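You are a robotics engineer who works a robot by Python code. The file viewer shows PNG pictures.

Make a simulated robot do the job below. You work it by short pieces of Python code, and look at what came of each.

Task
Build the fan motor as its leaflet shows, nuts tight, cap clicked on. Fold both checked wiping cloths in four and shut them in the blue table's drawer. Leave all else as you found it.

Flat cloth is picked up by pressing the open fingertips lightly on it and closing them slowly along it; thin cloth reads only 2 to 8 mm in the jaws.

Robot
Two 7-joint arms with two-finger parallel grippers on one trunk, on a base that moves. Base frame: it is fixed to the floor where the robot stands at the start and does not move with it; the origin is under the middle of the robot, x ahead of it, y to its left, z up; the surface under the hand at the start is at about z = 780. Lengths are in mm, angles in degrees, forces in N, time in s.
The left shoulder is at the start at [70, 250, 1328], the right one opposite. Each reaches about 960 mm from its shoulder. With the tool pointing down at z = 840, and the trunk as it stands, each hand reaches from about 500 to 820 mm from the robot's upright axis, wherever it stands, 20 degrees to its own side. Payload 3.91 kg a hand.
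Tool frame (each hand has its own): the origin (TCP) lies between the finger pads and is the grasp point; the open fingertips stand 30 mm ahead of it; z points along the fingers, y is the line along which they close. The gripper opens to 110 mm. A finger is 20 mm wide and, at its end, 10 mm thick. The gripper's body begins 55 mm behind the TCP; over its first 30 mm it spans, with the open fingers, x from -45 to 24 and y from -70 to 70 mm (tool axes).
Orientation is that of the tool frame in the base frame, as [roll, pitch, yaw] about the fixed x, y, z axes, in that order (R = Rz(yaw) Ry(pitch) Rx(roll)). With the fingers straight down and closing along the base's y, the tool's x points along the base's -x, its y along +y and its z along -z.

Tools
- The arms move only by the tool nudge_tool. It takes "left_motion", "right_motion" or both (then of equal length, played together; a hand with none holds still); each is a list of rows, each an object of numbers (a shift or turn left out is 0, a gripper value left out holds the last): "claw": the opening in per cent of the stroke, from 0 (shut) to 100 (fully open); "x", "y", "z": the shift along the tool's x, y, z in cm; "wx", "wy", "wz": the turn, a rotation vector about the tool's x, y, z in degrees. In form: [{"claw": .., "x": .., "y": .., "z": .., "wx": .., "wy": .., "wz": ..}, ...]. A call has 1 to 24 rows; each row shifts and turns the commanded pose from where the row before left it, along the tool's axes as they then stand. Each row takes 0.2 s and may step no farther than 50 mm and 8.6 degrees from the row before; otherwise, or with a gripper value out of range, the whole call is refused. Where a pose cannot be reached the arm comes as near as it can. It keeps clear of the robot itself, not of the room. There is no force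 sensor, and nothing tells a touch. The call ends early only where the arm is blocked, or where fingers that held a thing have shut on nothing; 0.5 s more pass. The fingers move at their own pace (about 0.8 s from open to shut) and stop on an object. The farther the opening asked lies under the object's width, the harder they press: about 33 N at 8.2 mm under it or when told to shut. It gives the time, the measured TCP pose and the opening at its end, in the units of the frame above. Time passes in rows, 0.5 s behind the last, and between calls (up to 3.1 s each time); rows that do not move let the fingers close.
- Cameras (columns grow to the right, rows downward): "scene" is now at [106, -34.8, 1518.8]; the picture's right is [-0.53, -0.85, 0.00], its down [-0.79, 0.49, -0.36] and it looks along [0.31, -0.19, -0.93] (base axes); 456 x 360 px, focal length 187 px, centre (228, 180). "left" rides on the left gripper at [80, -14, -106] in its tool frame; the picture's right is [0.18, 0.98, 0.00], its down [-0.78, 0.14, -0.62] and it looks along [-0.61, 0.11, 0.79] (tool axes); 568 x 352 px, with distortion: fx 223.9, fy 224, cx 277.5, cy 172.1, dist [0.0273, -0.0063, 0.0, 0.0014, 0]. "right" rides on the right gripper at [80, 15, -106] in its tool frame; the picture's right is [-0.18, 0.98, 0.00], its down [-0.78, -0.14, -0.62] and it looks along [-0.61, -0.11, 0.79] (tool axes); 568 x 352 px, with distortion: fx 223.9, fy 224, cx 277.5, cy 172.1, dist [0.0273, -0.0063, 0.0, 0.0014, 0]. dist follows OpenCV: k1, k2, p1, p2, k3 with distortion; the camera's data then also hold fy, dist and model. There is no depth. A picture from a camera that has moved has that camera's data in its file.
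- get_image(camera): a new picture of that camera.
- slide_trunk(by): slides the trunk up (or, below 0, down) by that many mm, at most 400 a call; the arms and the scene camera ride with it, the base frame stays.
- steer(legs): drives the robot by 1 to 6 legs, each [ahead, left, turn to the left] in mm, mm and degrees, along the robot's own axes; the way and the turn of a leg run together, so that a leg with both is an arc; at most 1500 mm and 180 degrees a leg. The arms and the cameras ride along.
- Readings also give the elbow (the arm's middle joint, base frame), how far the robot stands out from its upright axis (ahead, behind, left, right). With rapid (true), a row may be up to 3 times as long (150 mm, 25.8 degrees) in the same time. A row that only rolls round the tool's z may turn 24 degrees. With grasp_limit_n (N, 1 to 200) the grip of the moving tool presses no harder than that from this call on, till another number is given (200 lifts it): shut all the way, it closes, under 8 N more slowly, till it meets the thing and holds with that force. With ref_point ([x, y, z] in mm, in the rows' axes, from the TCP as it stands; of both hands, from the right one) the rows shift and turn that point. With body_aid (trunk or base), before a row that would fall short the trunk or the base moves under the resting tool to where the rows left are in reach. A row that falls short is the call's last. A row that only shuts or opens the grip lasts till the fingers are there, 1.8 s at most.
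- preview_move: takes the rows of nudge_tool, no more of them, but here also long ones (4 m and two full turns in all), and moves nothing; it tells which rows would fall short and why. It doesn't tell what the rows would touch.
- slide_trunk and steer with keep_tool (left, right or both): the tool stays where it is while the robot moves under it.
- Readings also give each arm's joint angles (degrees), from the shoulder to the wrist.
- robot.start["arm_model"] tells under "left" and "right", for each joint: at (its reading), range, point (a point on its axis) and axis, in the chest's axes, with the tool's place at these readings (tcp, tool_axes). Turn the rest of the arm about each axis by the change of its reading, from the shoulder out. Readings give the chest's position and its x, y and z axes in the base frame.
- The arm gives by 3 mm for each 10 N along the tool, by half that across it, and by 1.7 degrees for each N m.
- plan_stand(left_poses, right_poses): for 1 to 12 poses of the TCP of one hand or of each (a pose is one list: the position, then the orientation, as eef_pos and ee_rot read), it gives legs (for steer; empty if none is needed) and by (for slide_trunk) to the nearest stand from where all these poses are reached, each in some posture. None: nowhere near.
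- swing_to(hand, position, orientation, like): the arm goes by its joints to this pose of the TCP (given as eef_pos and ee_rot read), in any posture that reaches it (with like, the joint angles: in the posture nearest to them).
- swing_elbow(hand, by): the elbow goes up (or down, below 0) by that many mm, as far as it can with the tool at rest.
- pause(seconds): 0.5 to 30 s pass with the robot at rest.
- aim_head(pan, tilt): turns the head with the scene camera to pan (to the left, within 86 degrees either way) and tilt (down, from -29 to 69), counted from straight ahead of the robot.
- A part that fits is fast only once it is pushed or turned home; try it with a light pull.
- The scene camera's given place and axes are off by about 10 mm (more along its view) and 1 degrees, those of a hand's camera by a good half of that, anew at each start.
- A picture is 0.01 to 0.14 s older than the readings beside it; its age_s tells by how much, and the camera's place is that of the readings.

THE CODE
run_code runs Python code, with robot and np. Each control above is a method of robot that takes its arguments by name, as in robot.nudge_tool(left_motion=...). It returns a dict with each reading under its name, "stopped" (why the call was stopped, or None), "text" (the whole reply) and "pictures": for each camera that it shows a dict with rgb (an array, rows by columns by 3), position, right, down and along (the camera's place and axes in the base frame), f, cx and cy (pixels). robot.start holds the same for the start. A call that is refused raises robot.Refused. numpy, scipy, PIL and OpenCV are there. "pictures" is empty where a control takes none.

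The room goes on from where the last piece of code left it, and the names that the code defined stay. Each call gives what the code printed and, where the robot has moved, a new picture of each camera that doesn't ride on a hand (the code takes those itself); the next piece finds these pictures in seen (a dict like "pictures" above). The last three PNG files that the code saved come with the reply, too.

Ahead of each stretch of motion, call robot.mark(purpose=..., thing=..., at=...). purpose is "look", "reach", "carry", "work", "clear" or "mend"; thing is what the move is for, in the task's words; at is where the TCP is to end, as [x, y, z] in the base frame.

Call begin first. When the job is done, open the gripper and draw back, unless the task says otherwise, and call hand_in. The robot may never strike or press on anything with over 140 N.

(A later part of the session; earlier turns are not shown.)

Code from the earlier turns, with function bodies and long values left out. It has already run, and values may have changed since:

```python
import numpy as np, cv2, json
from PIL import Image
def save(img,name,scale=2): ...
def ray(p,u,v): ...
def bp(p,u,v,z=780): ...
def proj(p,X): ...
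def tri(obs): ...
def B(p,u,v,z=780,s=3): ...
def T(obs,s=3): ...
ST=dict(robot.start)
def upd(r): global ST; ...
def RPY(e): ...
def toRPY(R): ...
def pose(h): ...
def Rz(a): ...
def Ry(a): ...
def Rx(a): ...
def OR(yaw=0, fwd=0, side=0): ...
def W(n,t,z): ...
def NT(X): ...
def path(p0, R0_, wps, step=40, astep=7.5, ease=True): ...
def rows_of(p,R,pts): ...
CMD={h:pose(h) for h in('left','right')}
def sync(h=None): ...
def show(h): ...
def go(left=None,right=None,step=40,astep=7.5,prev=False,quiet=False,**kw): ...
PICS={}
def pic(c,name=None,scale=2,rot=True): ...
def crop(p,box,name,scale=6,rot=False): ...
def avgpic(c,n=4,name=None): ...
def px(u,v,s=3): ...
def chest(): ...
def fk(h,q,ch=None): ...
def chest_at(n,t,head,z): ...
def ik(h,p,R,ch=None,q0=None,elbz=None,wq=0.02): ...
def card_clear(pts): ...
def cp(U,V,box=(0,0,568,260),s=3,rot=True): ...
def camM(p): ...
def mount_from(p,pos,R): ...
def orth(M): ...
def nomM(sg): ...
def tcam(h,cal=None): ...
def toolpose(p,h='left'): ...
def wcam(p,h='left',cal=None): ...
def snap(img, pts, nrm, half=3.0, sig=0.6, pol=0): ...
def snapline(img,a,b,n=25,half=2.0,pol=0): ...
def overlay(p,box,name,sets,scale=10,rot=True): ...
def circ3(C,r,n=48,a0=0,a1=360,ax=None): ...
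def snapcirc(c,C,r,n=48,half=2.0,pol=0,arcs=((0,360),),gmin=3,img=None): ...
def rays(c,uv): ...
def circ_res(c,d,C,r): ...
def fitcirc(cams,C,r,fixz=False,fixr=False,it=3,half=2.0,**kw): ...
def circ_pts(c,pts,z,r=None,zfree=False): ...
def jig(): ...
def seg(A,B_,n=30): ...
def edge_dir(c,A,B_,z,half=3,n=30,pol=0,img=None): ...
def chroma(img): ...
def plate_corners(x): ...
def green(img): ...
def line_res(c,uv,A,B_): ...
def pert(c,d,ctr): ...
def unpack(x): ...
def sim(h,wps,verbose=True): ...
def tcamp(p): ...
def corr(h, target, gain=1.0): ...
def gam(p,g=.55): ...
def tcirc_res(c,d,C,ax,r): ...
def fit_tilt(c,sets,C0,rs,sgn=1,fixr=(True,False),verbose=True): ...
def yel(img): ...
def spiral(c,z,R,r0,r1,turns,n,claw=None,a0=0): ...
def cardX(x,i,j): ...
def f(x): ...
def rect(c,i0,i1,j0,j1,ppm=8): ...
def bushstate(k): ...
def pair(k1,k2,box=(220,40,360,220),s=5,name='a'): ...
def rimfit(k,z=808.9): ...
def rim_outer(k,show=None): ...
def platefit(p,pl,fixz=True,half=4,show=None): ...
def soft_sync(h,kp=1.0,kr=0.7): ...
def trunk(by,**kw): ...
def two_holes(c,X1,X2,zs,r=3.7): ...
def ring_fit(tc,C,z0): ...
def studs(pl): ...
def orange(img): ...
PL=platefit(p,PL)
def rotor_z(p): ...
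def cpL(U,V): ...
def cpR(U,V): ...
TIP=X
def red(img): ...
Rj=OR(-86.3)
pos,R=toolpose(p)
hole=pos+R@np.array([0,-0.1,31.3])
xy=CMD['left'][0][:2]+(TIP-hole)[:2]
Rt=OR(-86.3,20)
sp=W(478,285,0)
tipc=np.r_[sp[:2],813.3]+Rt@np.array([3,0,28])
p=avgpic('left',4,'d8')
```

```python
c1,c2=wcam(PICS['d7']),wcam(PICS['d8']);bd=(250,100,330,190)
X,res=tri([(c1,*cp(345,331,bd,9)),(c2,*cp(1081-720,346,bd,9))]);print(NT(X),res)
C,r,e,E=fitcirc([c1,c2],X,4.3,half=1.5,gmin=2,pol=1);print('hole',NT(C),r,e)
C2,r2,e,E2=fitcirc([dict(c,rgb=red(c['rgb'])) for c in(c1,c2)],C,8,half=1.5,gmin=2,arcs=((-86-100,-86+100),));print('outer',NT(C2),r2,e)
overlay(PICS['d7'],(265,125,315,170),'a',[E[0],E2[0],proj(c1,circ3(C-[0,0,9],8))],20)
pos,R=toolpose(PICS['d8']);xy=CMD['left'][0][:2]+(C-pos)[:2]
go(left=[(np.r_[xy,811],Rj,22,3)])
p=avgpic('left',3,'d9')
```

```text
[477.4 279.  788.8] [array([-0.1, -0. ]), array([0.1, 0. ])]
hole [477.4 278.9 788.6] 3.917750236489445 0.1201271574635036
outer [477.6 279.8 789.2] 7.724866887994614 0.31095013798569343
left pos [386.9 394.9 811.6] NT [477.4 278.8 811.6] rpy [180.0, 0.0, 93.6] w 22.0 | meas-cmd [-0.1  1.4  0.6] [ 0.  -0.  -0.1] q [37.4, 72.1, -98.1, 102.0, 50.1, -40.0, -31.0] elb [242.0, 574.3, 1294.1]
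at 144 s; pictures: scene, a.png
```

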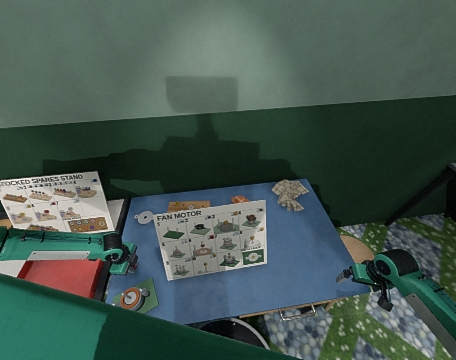

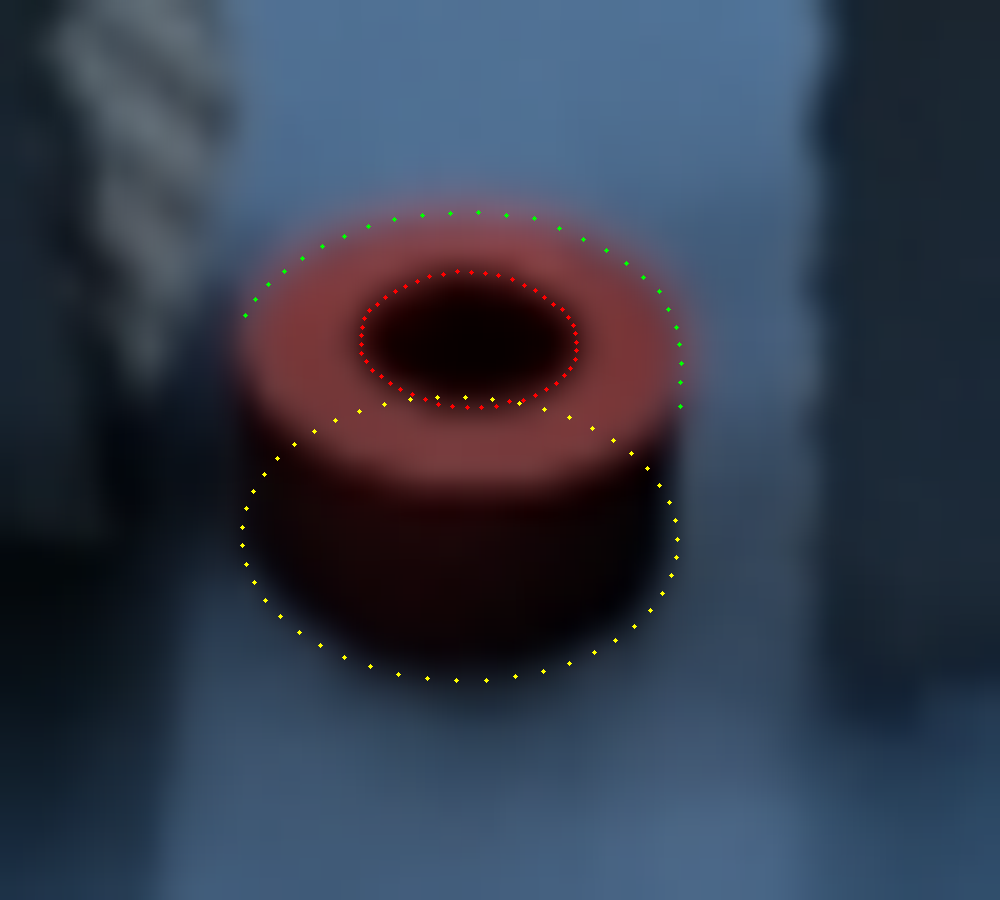

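```python
import inspect
show('left')
print(xy, TIP, PL)
```

```text
left pos [386.9 394.9 811.6] NT [477.4 278.8 811.6] rpy [180.0, 0.0, 93.6] w 22.0 | meas-cmd [-0.1  1.4  0.6] [ 0.  -0.  -0.1] q [37.4, 72.1, -98.1, 102.0, 50.1, -40.0, -31.0] elb [242.0, 574.3, 1294.1]
[386.96555526 393.49202146] [272.2804626  327.09329087 906.88643096] [272.30809179 330.39833528 788.46550697 -54.32393469 150.03470846
 109.87605431]
at 144 s; pictures: none, as the robot has not moved
```

```python
robot.mark(purpose='reach',thing='red spacer',at=[float(xy[0]),float(xy[1]),811.])
p0=CMD['left'][0].copy()
go(left=[(p0,Rj,0)])
pg=avgpic('left',3,'e0')
crop(gam(pg),(200,40,380,240),'a',5,True)
print(ST['left_gripper opening'] if 'left_gripper opening' in ST else [k for k in ST])
```

```text
left pos [387.  393.9 811.9] NT [477.2 277.8 811.9] rpy [-179.9, 0.0, 93.6] w 14.2 | meas-cmd [0.  0.4 0.9] [-0.   0.1 -0.1] q [37.4, 72.0, -98.1, 102.1, 50.1, -40.1, -30.9] elb [243.0, 573.8, 1294.2]
['stopped', 'text', 'time', 'left_eef_pos', 'left_ee_rot', 'left_grip_width', 'left_joint angles', 'left_elbow', 'right_eef_pos', 'right_ee_rot', 'right_grip_width', 'right_joint angles', 'right_elbow', 'trunk travel left (down, up)', 'robot x, y, heading', 'stands out', 'chest position', 'chest axes', 'head pan, tilt', 'pictures', 'arm_model', 'taken', "left joints allow a turn about the tool's z of", 'stopped in row 3 (left hand)', 'stopped in row 12 (left hand)']
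at 145 s; pictures: scene, a.png
```

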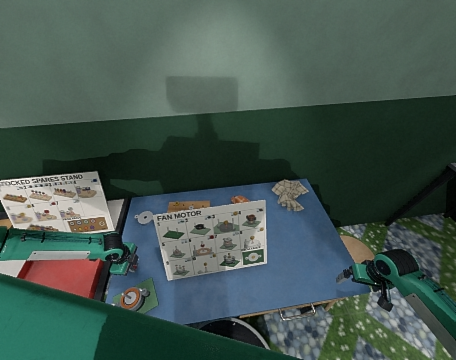

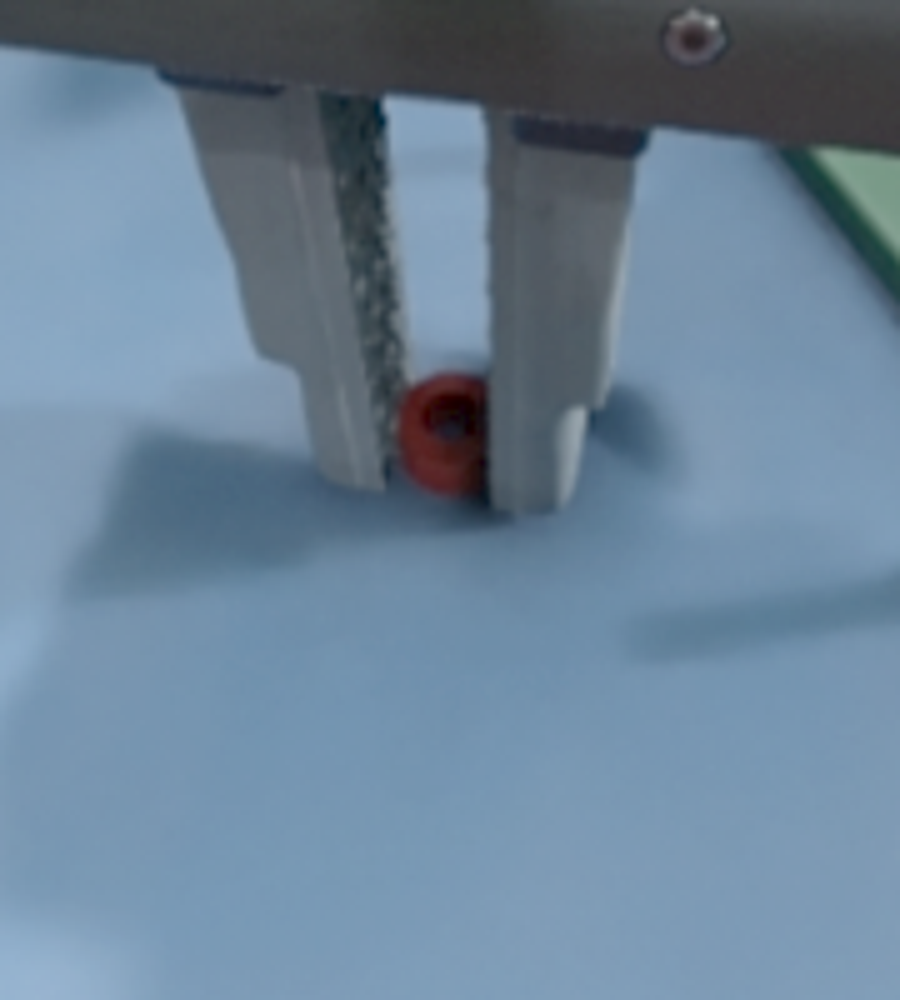

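```python
c=tcamp(gam(pg))
u,v=cp(450,410,(200,40,380,240),5)
X=bp(c,u,v,23.2);print(X)
Ch,rh,e,E=fitcirc([c],X,4.2,fixz=True,half=1.5);print(Ch,rh,e)
overlay(gam(pg),(270,135,312,180),'b',[proj(c,circ3(Ch,rh)),proj(c,circ3(Ch,8.0)),proj(c,circ3(Ch+[0,0,9],8.0))],scale=20)
tgt=np.r_[TIP[:2],950.]
robot.mark(purpose='carry',thing='red spacer',at=[float(x) for x in tgt])
p0=CMD['left'][0].copy()
go(left=[(p0+[0,0,60],Rj,None),(np.r_[0.7*p0[:2]+0.3*tgt[:2],935.],Rj,None),(np.r_[0.3*p0[:2]+0.7*tgt[:2],951.],Rj,None),(tgt,Rj,None)])
p1=avgpic('left',4,'e1')
crop(gam(p1),(200,40,380,240),'a',5,True)
```

```text
[-1.23103587  0.31396826 23.2       ]
[-0.31456599  0.03157147 23.2       ] 4.075419061279697 0.22441636016801997
left pos [272.1 328.9 951.1] NT [349.2 245.4 951.1] rpy [-179.9, 0.1, 93.7] w 14.2 | meas-cmd [-0.2  1.8  1.1] [-0.1  0.1 -0. ] q [34.2, 87.1, -97.8, 136.0, 33.5, -53.7, -12.2] elb [180.9, 603.9, 1374.0]
at 147 s; pictures: scene, b.png, a.png
```

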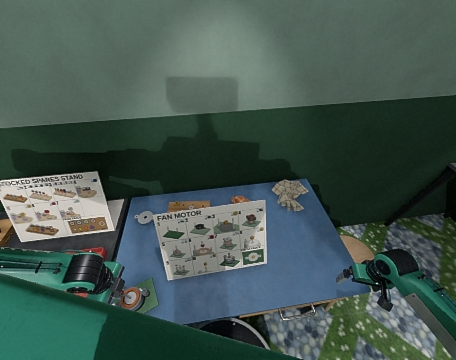

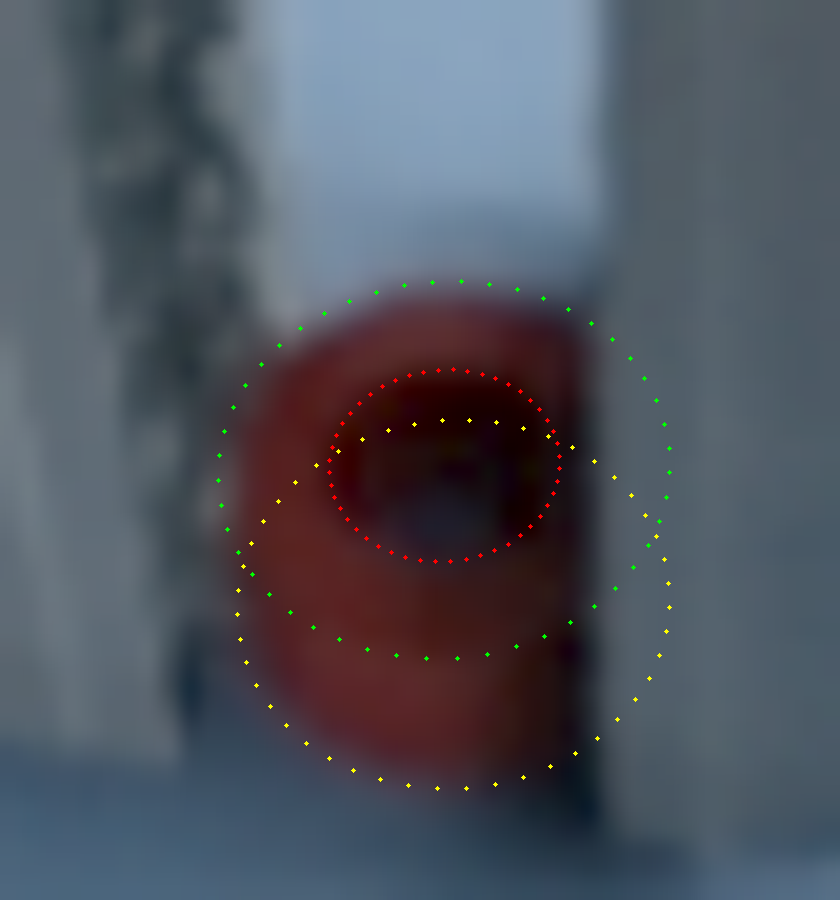

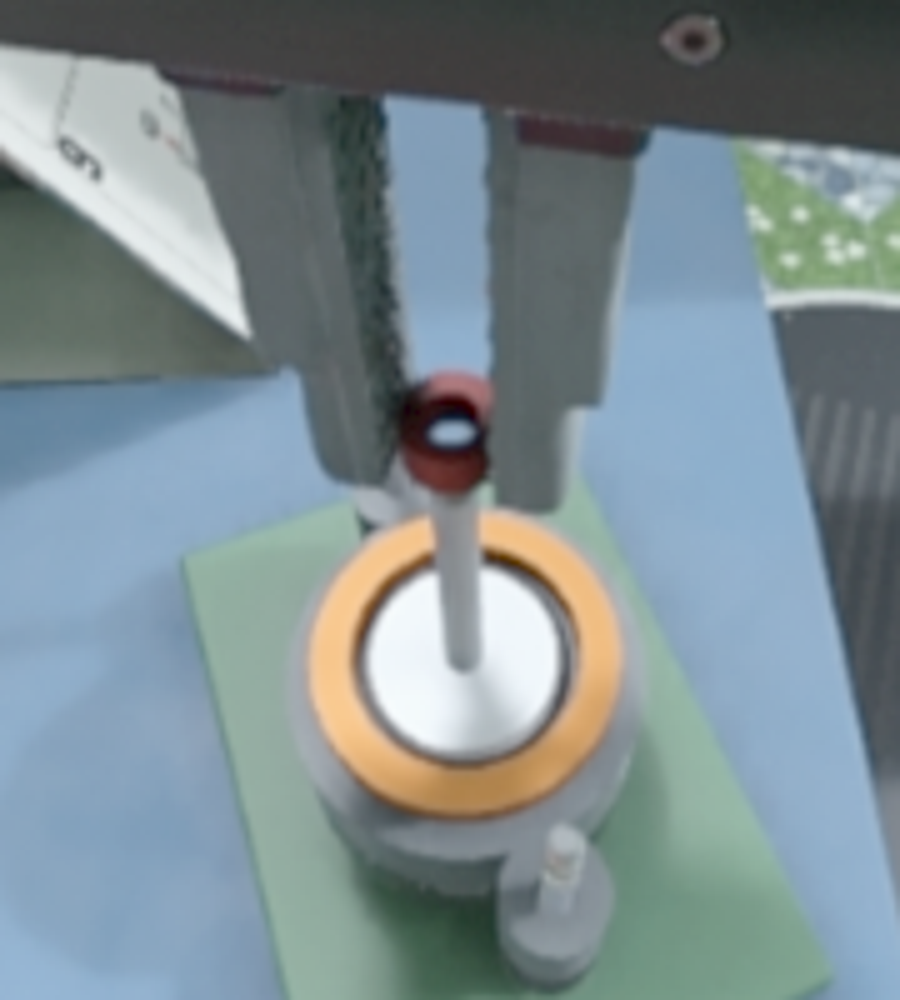

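```python
cw=wcam(gam(p1))
print(toolpose(p1)[0])
Cr,rr,e,E=fitcirc([cw],np.r_[TIP[:2],840.],20.,fixz=True,half=3);print('rotor',Cr,NT(Cr),rr,e)
def shaftlines(c,base,tip,r=4.):
    out=[]
    for s in np.linspace(0,1,14):
        P=base+(tip-base)*s
        d=P-c['position'];sd=np.cross(d,[0,0,1]);sd/=np.linalg.norm(sd)
        out+= [P+r*sd,P-r*sd]
    return proj(c,np.array(out))
overlay(gam(p1),(255,85,320,180),'b',[proj(cw,circ3(Cr,rr)),proj(cw,circ3(Cr,4,n=20)),proj(cw,circ3(TIP,4,n=20)),shaftlines(cw,Cr,TIP)],scale=11)
p5=PICS['d5'];c5=wcam(gam(p5));print(toolpose(p5)[0],NT(toolpose(p5)[0]))
Cr5,rr5,e,E=fitcirc([c5],np.r_[TIP[:2],840.],20.,fixz=True,half=3);print('rotor',Cr5,rr5,e)
q=proj(c5,TIP)[0];print(q)
overlay(gam(p5),(int(q[0])-40,int(q[1])-60,int(q[0])+40,int(q[1])+30),'a',[proj(c5,circ3(Cr5,rr5)),proj(c5,circ3(Cr5,4,n=20)),proj(c5,circ3(TIP,4,n=20)),shaftlines(c5,Cr5,TIP)],scale=11)
```

```text
[271.68657297 329.01364199 950.86008625]
rotor [272.45815942 328.76694397 840.        ] [349.6 245.2 840. ] 19.622759755367994 0.3276689049357316
[272.53453932 327.21945328 947.04362193] [349.2 243.7 947. ]
rotor [272.33211456 328.76780835 840.        ] 19.550847207065228 0.32671411653515253
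[288.18548822 143.91976672]
at 147 s; pictures: b.png, a.png
```

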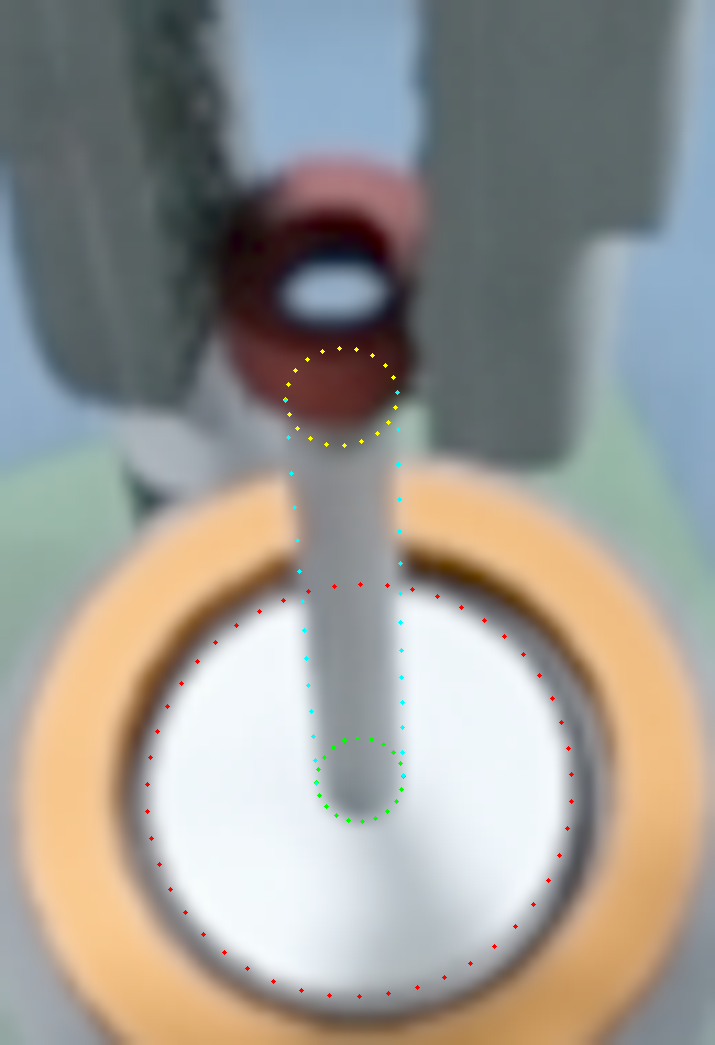

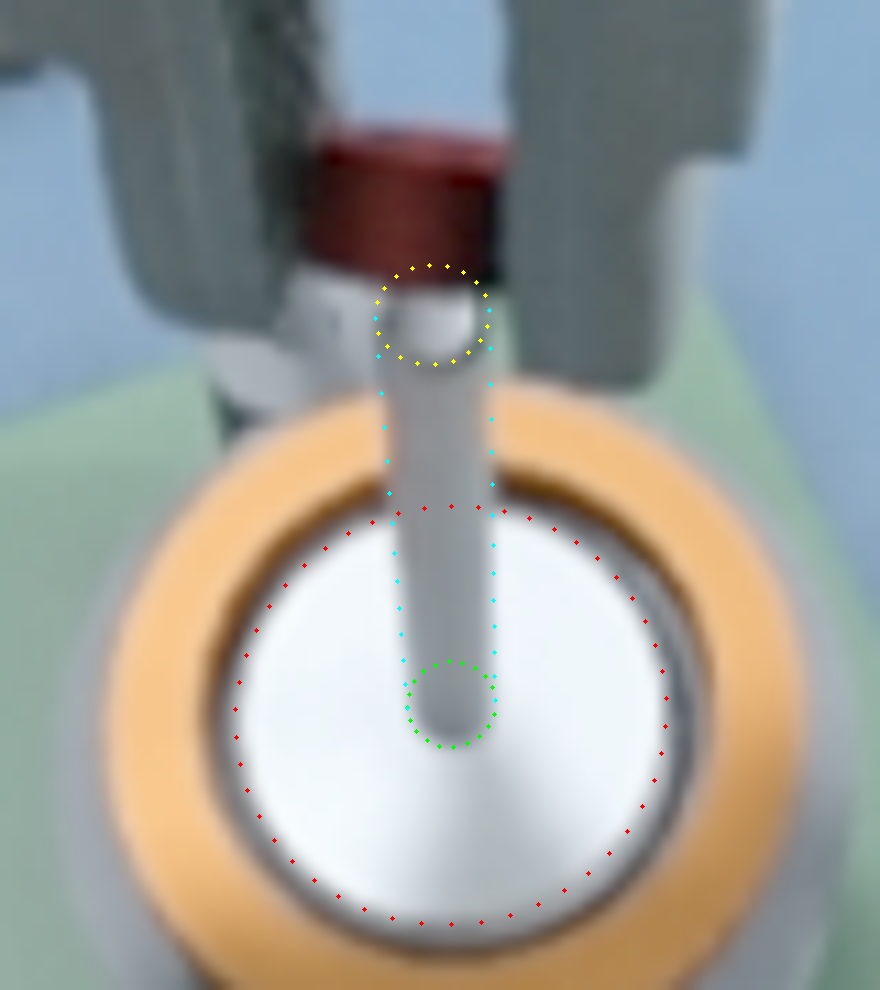

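```python
xy=np.array([272.5,326.8])
go(left=[(np.r_[xy,941.],Rj,None)])
p2=avgpic('left',4,'e2');cw=wcam(gam(p2));print(toolpose(p2)[0])
overlay(gam(p2),(265,110,315,180),'b',[proj(cw,circ3(TIP,4,n=20)),shaftlines(cw,Cr,TIP)],scale=14)
crop(gam(p2),(265,110,315,180),'a',14,True)
```

```text
left pos [272.6 327.8 942.2] NT [349.4 244.3 942.2] rpy [-179.9, 0.2, 93.6] w 14.2 | meas-cmd [0.1 1.  1.2] [-0.2  0.1 -0.1] q [33.7, 86.0, -98.0, 134.9, 32.7, -53.2, -11.7] elb [185.0, 602.0, 1366.9]
[272.45034525 328.11013021 941.98693799]
at 147 s; pictures: scene, b.png, a.png
```

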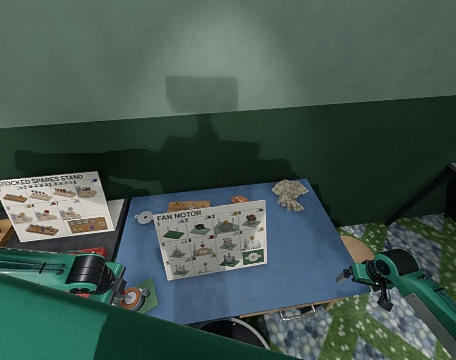

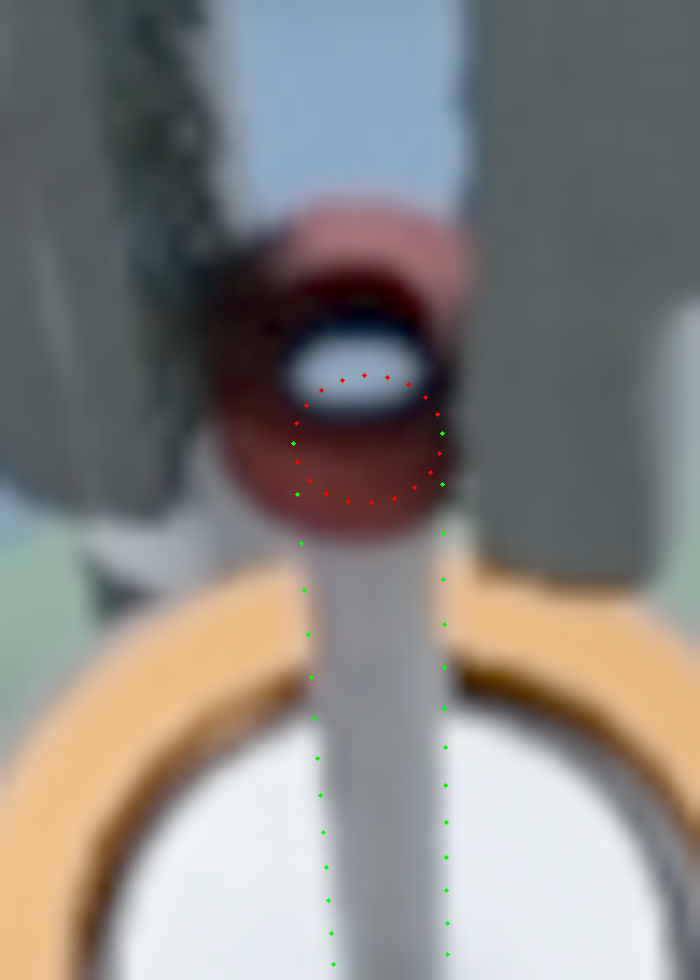

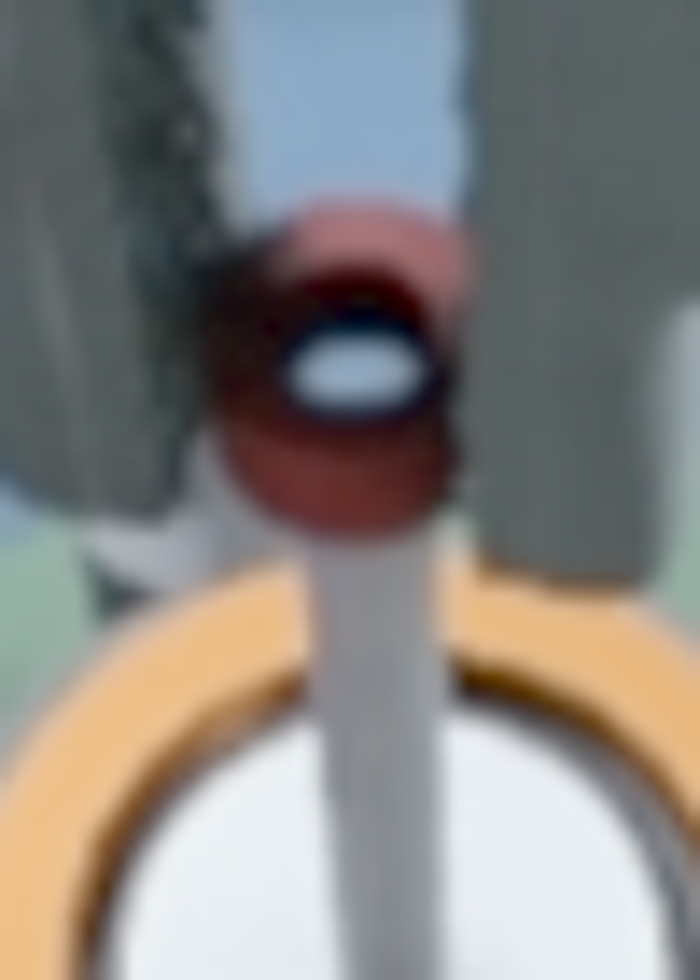

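```python
c=tcamp(p2);box=(265,110,315,180)
for z in(26.5,27.5,28.5):
    print('lens',z,bp(c,*cp(357,371,box,14),z))
print('top hole far/near',bp(c,*cp(352,262,box,14),23.2),bp(c,*cp(357,415,box,14),23.2))
print('bottom far',bp(c,*cp(357,327,box,14),32.2))
print('outer top far',bp(c,*cp(355,200,box,14),23.2),'outer bottom near',bp(c,*cp(358,545,box,14),32.2))
pos,R=toolpose(p2);print('tip in tool',R.T@(TIP-pos),'rotor',R.T@(Cr-pos))
```

```text
lens 26.5 [ 0.32271443 -0.20013384 26.5       ]
lens 27.5 [-0.29994608 -0.03124066 27.5       ]
lens 28.5 [-0.9226066   0.13765252 28.5       ]
top hole far/near [-4.07835087  0.85490649 23.2       ] [ 4.90932196 -1.28713834 23.2       ]
bottom far [-5.9857183   1.33960551 32.2       ]
outer top far [-7.95543342  1.50903408 23.2       ] outer bottom near [ 7.14371977 -1.46046586 32.2       ]
tip in tool [-0.95549785 -0.1750012  35.10220527] rotor [  0.79621827   0.21974725 101.98570848]
at 147 s; pictures: none, as the robot has not moved
```

```python
xy=np.array([272.5,326.5])
go(left=[(np.r_[xy,935.],Rj,None,2.)])
p3=avgpic('left',3,'e3');print(toolpose(p3)[0])
pair('e2','e3',(260,95,320,180),8)
```

```text
left pos [272.7 327.3 941.6] NT [349.4 243.7 941.6] rpy [-179.9, -0.1, 93.6] w 14.2 | meas-cmd [0.2 0.8 6.6] [ 0.1  0.1 -0.1] q [33.6, 85.7, -97.9, 134.7, 32.8, -53.5, -11.7] elb [186.0, 602.0, 1366.1]
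[272.65696699 327.37184749 941.50090105]
at 148 s; pictures: scene, a.png
```

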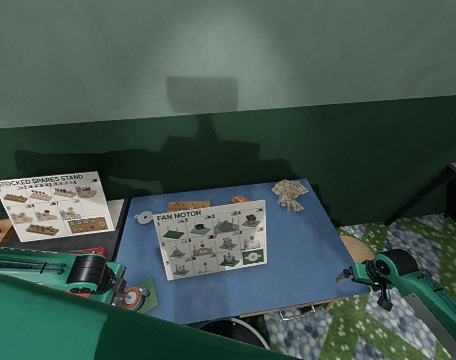

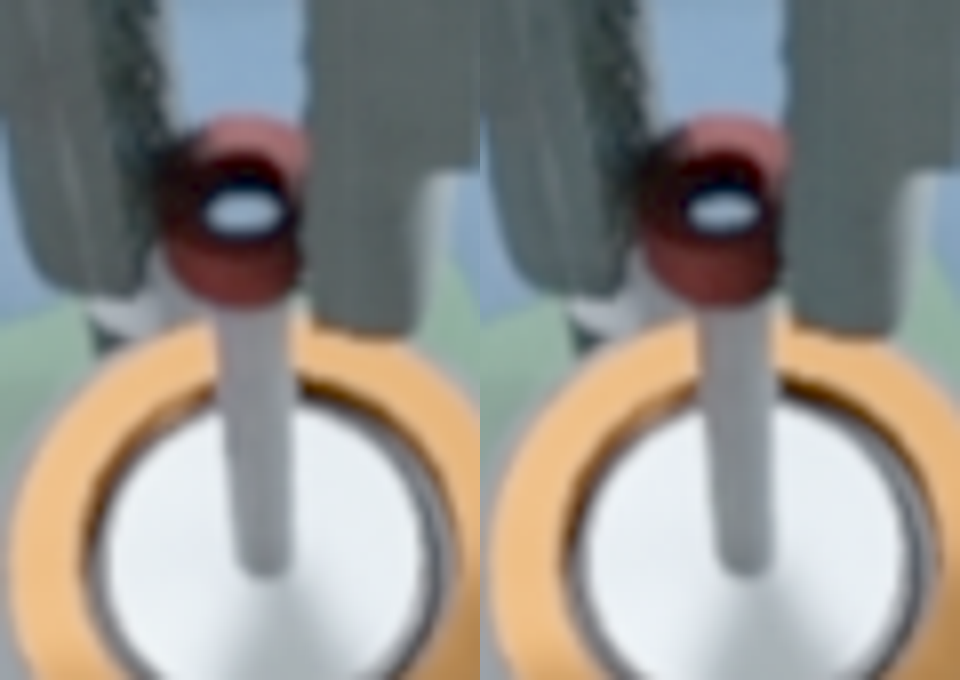

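```python
TIP=np.array([272.4,328.8,909.5])
xy2=np.array([272.3,328.7])
go(left=[(np.r_[xy,941.8],Rj,None),(np.r_[xy2,942.3],Rj,None)])
p4=avgpic('left',3,'e4');print(toolpose(p4)[0])
pair('e2','e4',(260,95,320,180),8)
```

```text
left pos [272.5 330.2 943.4] NT [350.  246.6 943.4] rpy [-179.9, 0.1, 93.7] w 14.0 | meas-cmd [0.2 1.5 1.1] [-0.1  0.1 -0. ] q [33.5, 86.4, -97.8, 134.9, 33.0, -53.0, -12.0] elb [182.9, 603.1, 1369.9]
[272.23127357 330.17732431 943.05152861]
at 149 s; pictures: scene, a.png
```

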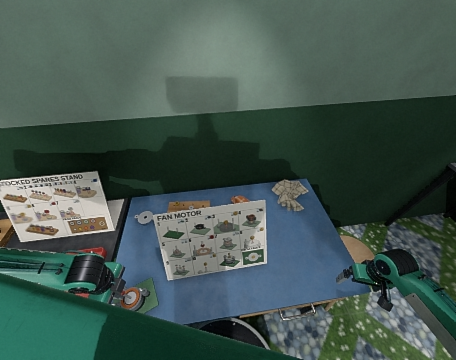

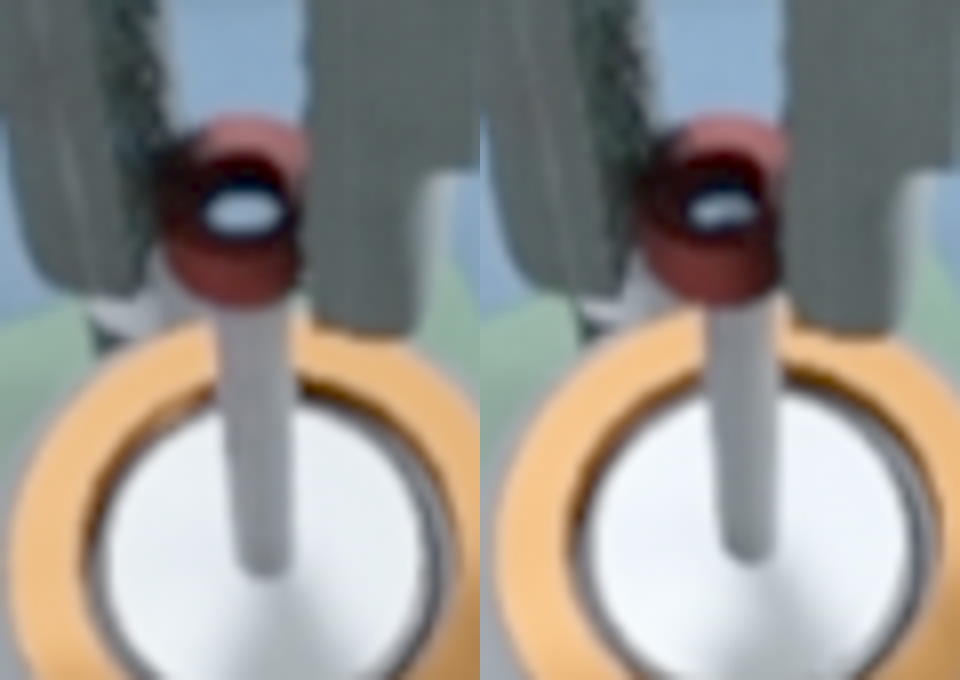

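```python
box=(278,140,302,166);s=18
ims=[np.array(Image.fromarray(gam(PICS[k],.8)['rgb']).crop(box).resize((24*s,26*s),Image.BICUBIC).rotate(180)) for k in('e1','e2','e3','e4')]
Image.fromarray(np.vstack([np.hstack(ims[:2]),np.hstack(ims[2:])])).save('a.png')
for k in('e1','e2','e3','e4'):
    print(k);print(PICS[k]['rgb'][149:158,286:292].mean(1).round().astype(int).tolist())
    cw=wcam(PICS[k]);print('tip far edge px',proj(cw,TIP+[0,-4,0]).round(1))
```

```text
e1
[[13, 3, 6], [13, 13, 22], [43, 56, 74], [84, 108, 134], [93, 120, 150], [77, 100, 126], [34, 48, 65], [3, 7, 15], [4, 1, 4]]
tip far edge px [[287.9 147.7]]
e2
[[11, 2, 5], [11, 11, 19], [38, 50, 67], [76, 98, 123], [85, 111, 139], [70, 92, 116], [30, 44, 60], [1, 6, 13], [1, 0, 2]]
tip far edge px [[287.7 152.6]]
e3
[[16, 4, 4], [10, 5, 9], [22, 27, 38], [55, 70, 89], [82, 102, 125], [55, 73, 92], [17, 27, 40], [0, 2, 8], [2, 0, 2]]
tip far edge px [[287.7 152.2]]
e4
[[17, 2, 2], [10, 2, 4], [10, 9, 16], [32, 39, 52], [58, 71, 89], [44, 57, 74], [16, 23, 34], [1, 2, 7], [3, 1, 2]]
tip far edge px [[287.2 154.1]]
at 149 s; pictures: a.png
```

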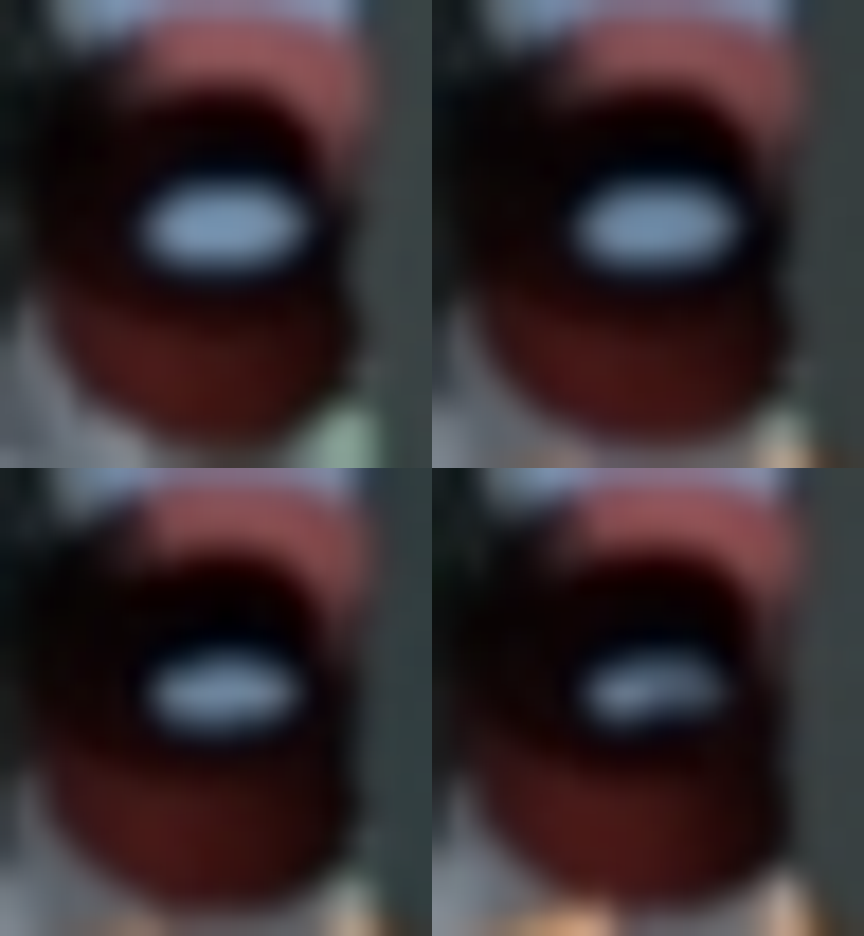

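```python
xy=np.array([272.25,328.2])
go(left=[(np.r_[xy,941.0],Rj,None),(np.r_[xy,937.5],Rj,None,2.)])
p5_=avgpic('left',3,'e5');print(toolpose(p5_)[0])
pair('e4','e5',(260,95,320,180),8)
```

```text
left pos [272.5 329.9 937.8] NT [349.9 246.3 937.8] rpy [-179.9, 0.1, 93.7] w 14.0 | meas-cmd [0.2 1.7 0.3] [-0.1  0.1 -0. ] q [33.2, 85.7, -97.9, 134.1, 32.4, -52.7, -11.7] elb [186.1, 602.0, 1364.9]
[272.44086332 330.21116229 937.50984623]
at 150 s; pictures: scene, a.png
```

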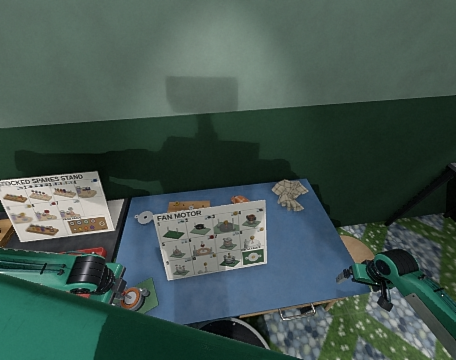

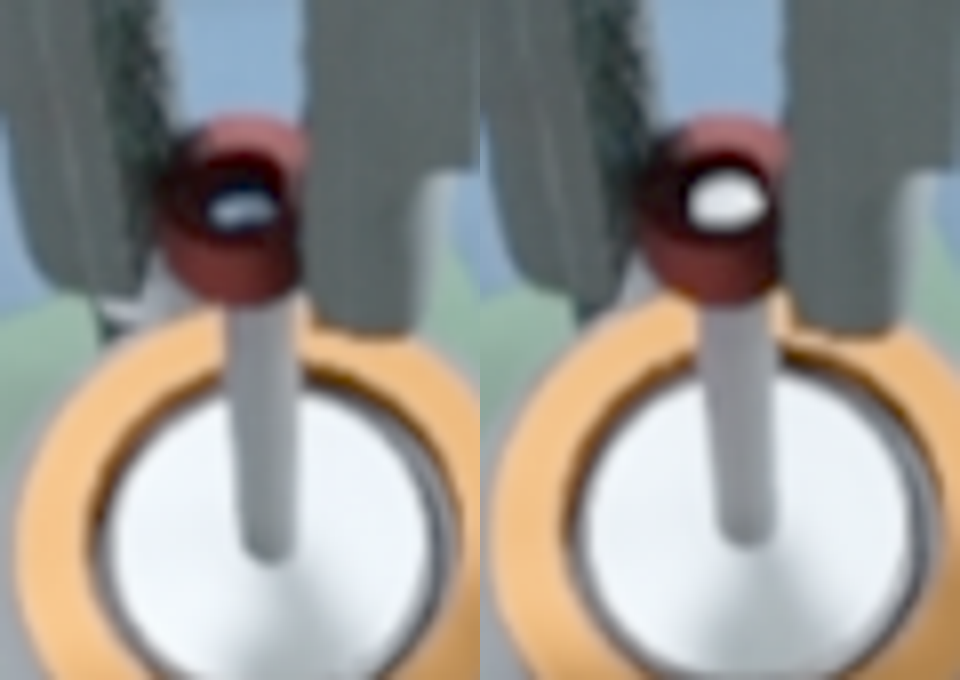

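```python
xy=np.array([272.3,328.0])
go(left=[(np.r_[xy,928.],Rj,None,5.),(np.r_[xy,876.5],Rj,None,14.)])
p6=avgpic('left',3,'e6');print(toolpose(p6)[0])
crop(gam(p6),(220,70,360,230),'a',6,True)
```

```text
left pos [272.1 329.1 876.4] NT [349.3 245.6 876.4] rpy [-179.8, 0.1, 93.6] w 14.0 | meas-cmd [-0.2  1.1 -0.1] [-0.1  0.2 -0.1] q [34.0, 78.4, -103.9, 125.4, 27.5, -48.9, -7.3] elb [211.1, 590.0, 1323.0]
[271.95879342 329.20079548 876.08467999]
at 151 s; pictures: scene, a.png
```

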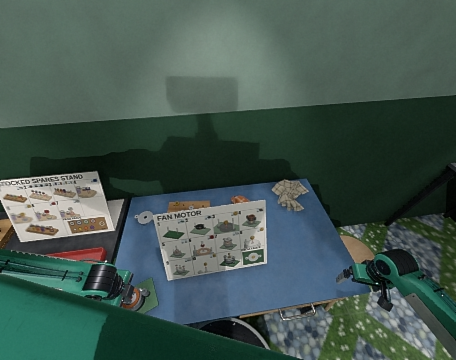

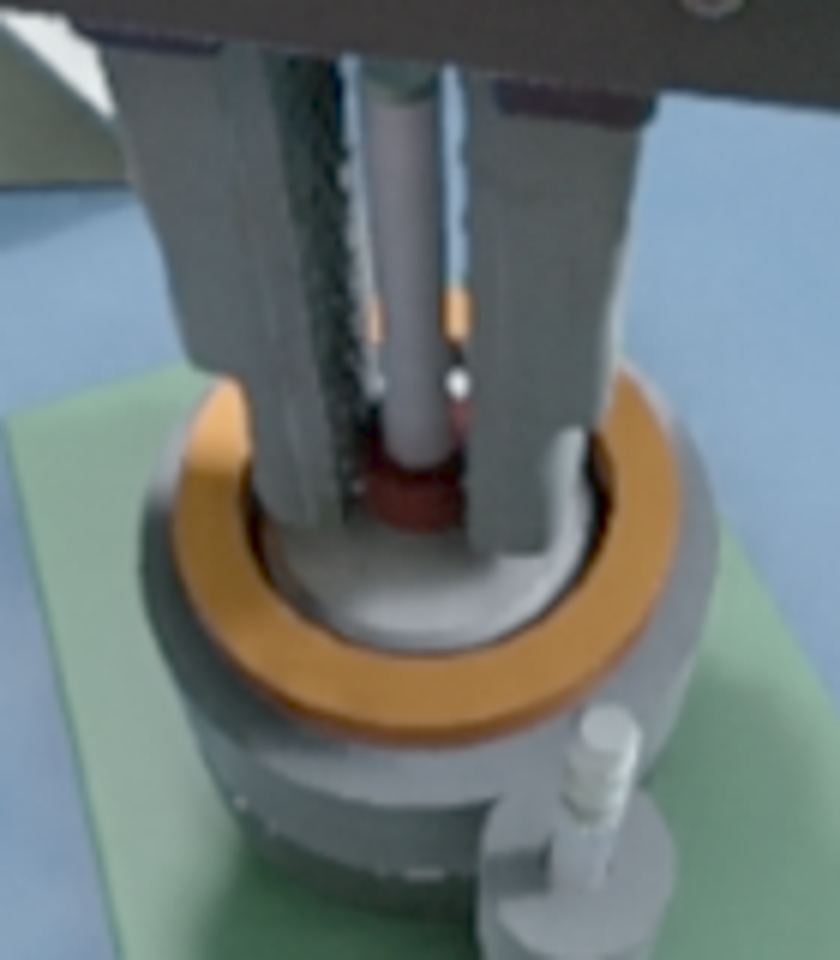

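```python
go(left=[(np.r_[xy,873.6],Rj,None)])
robot.mark(purpose='clear',thing='red spacer',at=[272.,329.,950.])
go(left=[(np.r_[xy,873.6],Rj,19.),(np.r_[xy,885.],Rj,None),(np.r_[xy,950.],Rj,None,35.)])
p7=avgpic('left',3,'e7');print(toolpose(p7)[0])
crop(gam(p7),(220,40,360,200),'a',6,True)
Rb=OR(-87)
sim('left',[(W(540,255,950),Rb,None),(W(700,262,930),Rb,None),(W(717,265,815),Rb,None)])
```

```text
left pos [272.1 329.3 873.8] NT [349.3 245.8 873.8] rpy [-179.9, 0.1, 93.6] w 14.0 | meas-cmd [-0.2  1.3  0.2] [-0.1  0.1 -0.1] q [33.8, 78.1, -103.9, 124.9, 27.3, -48.7, -7.1] elb [211.9, 590.0, 1321.8]
left pos [272.1 329.3 950.7] NT [349.3 245.8 950.7] rpy [-179.9, 0.0, 93.7] w 19.0 | meas-cmd [-0.2  1.3  0.7] [-0.   0.1 -0. ] q [37.0, 87.1, -100.7, 135.9, 33.6, -53.6, -12.2] elb [182.0, 603.1, 1374.0]
[271.85988713 329.44117915 950.41652758]
end q [ 48.  54. -87.  62.  82. -51. -71.] err 0.0 elbow [ 461.4  394.9 1239.7] min card clearance 145
at 154 s; pictures: scene, a.png
```

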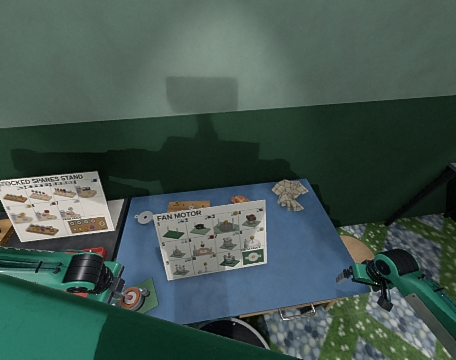

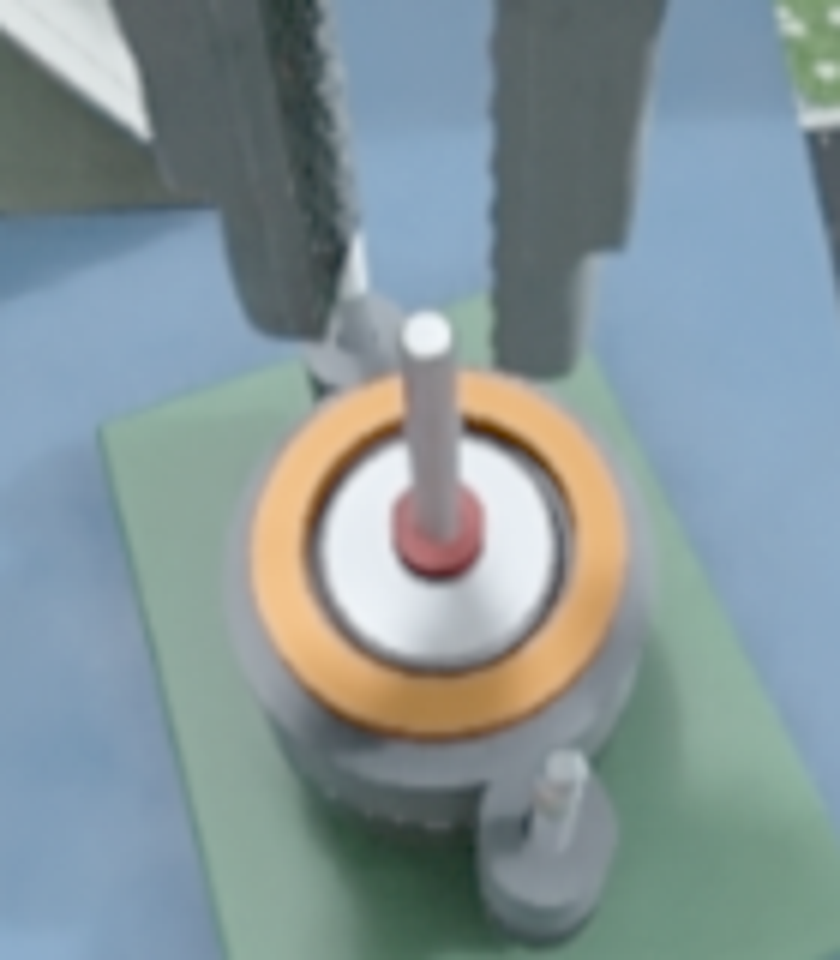

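```python
robot.mark(purpose='reach',thing='front bell',at=[float(v) for v in W(717,265,815)])
go(left=[(W(420,252,950),Rb,40),(W(540,258,945),Rb,80),(W(680,264,915),Rb,100),(W(717,265,880),Rb,100)])
pb=avgpic('left',3,'f0')
crop(gam(pb,.7),(130,0,450,260),'a',3,True)
```

```text
left pos [622.9 445.7 880.7] NT [718.4 265.5 880.7] rpy [-179.8, 0.0, 92.9] w 100.0 | meas-cmd [1.2 0.9 0.7] [-0.   0.2 -0.1] q [52.9, 60.7, -87.4, 73.0, 80.3, -56.3, -67.2] elb [325.9, 531.1, 1281.0]
at 156 s; pictures: scene, a.png
```

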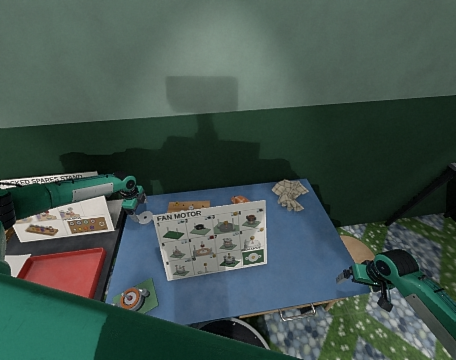

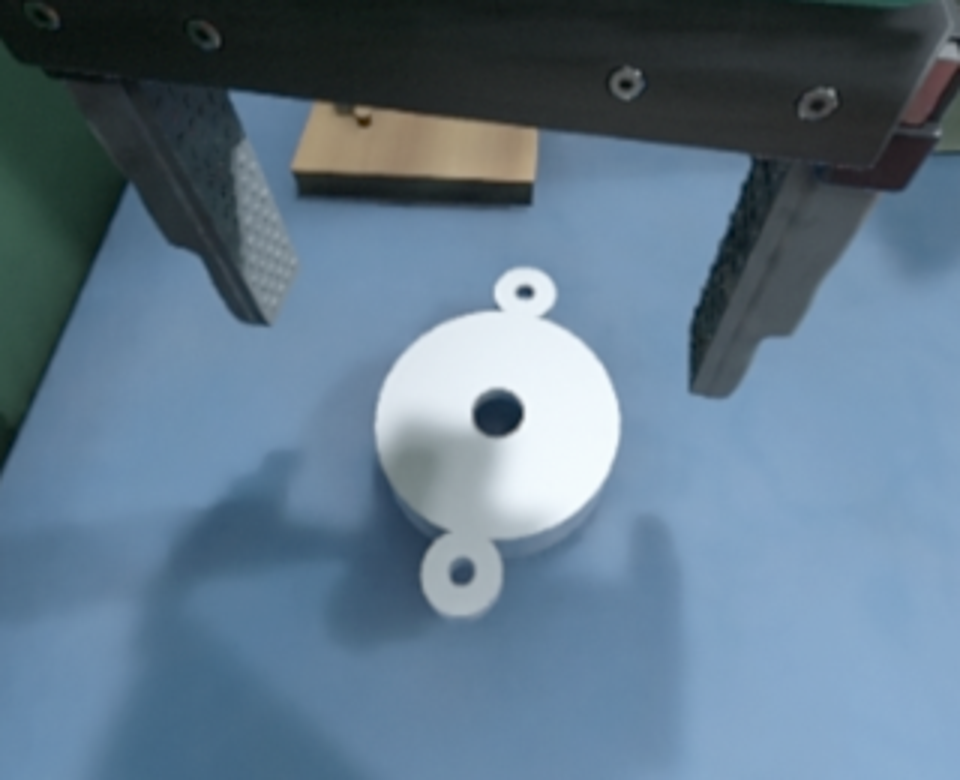

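```python
cw=wcam(pb);box=(130,0,450,260)
X1=bp(cw,*cp(525,292,box,3),799);X2=bp(cw,*cp(462,571,box,3),799);X0=bp(cw,*cp(498,413,box,3),799)
print(NT(X1),NT(X2),NT(X0),np.linalg.norm(X1-X2))
H1,H2=two_holes(cw,X1,X2,(780,820));print(NT(H1),NT(H2),NT((H1+H2)/2))
zt=H1[2]
C0,r0,e,_=fitcirc([cw],np.r_[X0[:2],zt],7.5,fixz=True,half=2);print(NT(C0),r0,e)
C1,r1,e,_=fitcirc([cw],np.r_[X0[:2],zt],37,fixz=True,half=2);print(NT(C1),r1,e)
d=H1-H2;print('yaw',np.degrees(np.arctan2(d[1],d[0])))
overlay(pb,(220,40,350,190),'a',[proj(cw,circ3(H1,3.7,16)),proj(cw,circ3(H2,3.7,16)),proj(cw,circ3(C0,r0,24)),proj(cw,circ3(C1,r1)),proj(cw,circ3(np.r_[C1[:2],779.5],r1))],scale=7)
```

```text
[704.1 220.4 799. ] [725.3 309.2 799. ] [714.7 265.  799. ] 91.32589999138285
[704.2 219.4 797.8] [725.5 308.9 797.8] [714.8 264.1 797.8]
[714.8 264.1 797.8] 8.038068334280762 0.08342630840096762
[714.8 264.1 797.8] 37.237218413103385 0.22201392427671537
yaw -88.09901738996902
at 156 s; pictures: a.png
```

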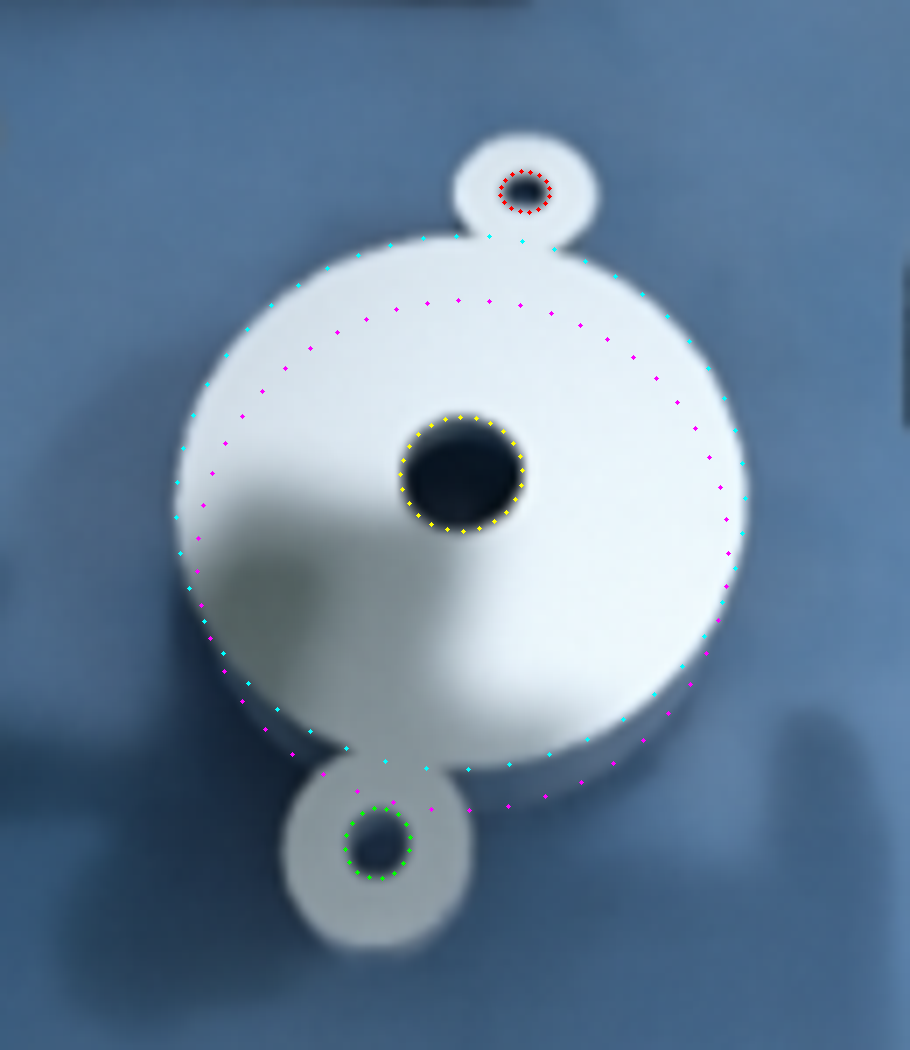

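```python
Rb=OR(-88.1);Cb=(H1+H2)/2
g=np.r_[Cb[:2]-[1.0,0.7],815.3]
go(left=[(g+[0,0,25],Rb,90),(g,Rb,86,15.)])
go(left=[(g,Rb,0)])
pb=avgpic('left',3,'f1');c=tcamp(pb)
crop(gam(pb,.7),(130,0,450,260),'a',3,True)
pos,R=toolpose(pb);print([ (R.T@(H-pos)).round(1) for H in(H1,H2)])
```

```text
left pos [618.8 443.1 815.5] NT [713.8 264.1 815.5] rpy [-180.0, 0.0, 91.8] w 86.2 | meas-cmd [0.  0.4 0.2] [-0.   0.  -0.1] q [48.9, 54.7, -89.1, 63.7, 81.9, -50.1, -71.4] elb [339.8, 506.0, 1245.9]
left pos [618.7 443.5 815.5] NT [713.8 264.5 815.5] rpy [-179.8, 0.0, 91.8] w 73.5 | meas-cmd [-0.1  0.8  0.2] [-0.   0.2 -0.1] q [48.9, 54.6, -89.1, 63.5, 82.0, -50.3, -71.6] elb [340.0, 505.0, 1245.9]
[array([-46.5,   1.4,  17.3]), array([45.5,  1.2, 17.4])]
at 159 s; pictures: scene, a.png
```

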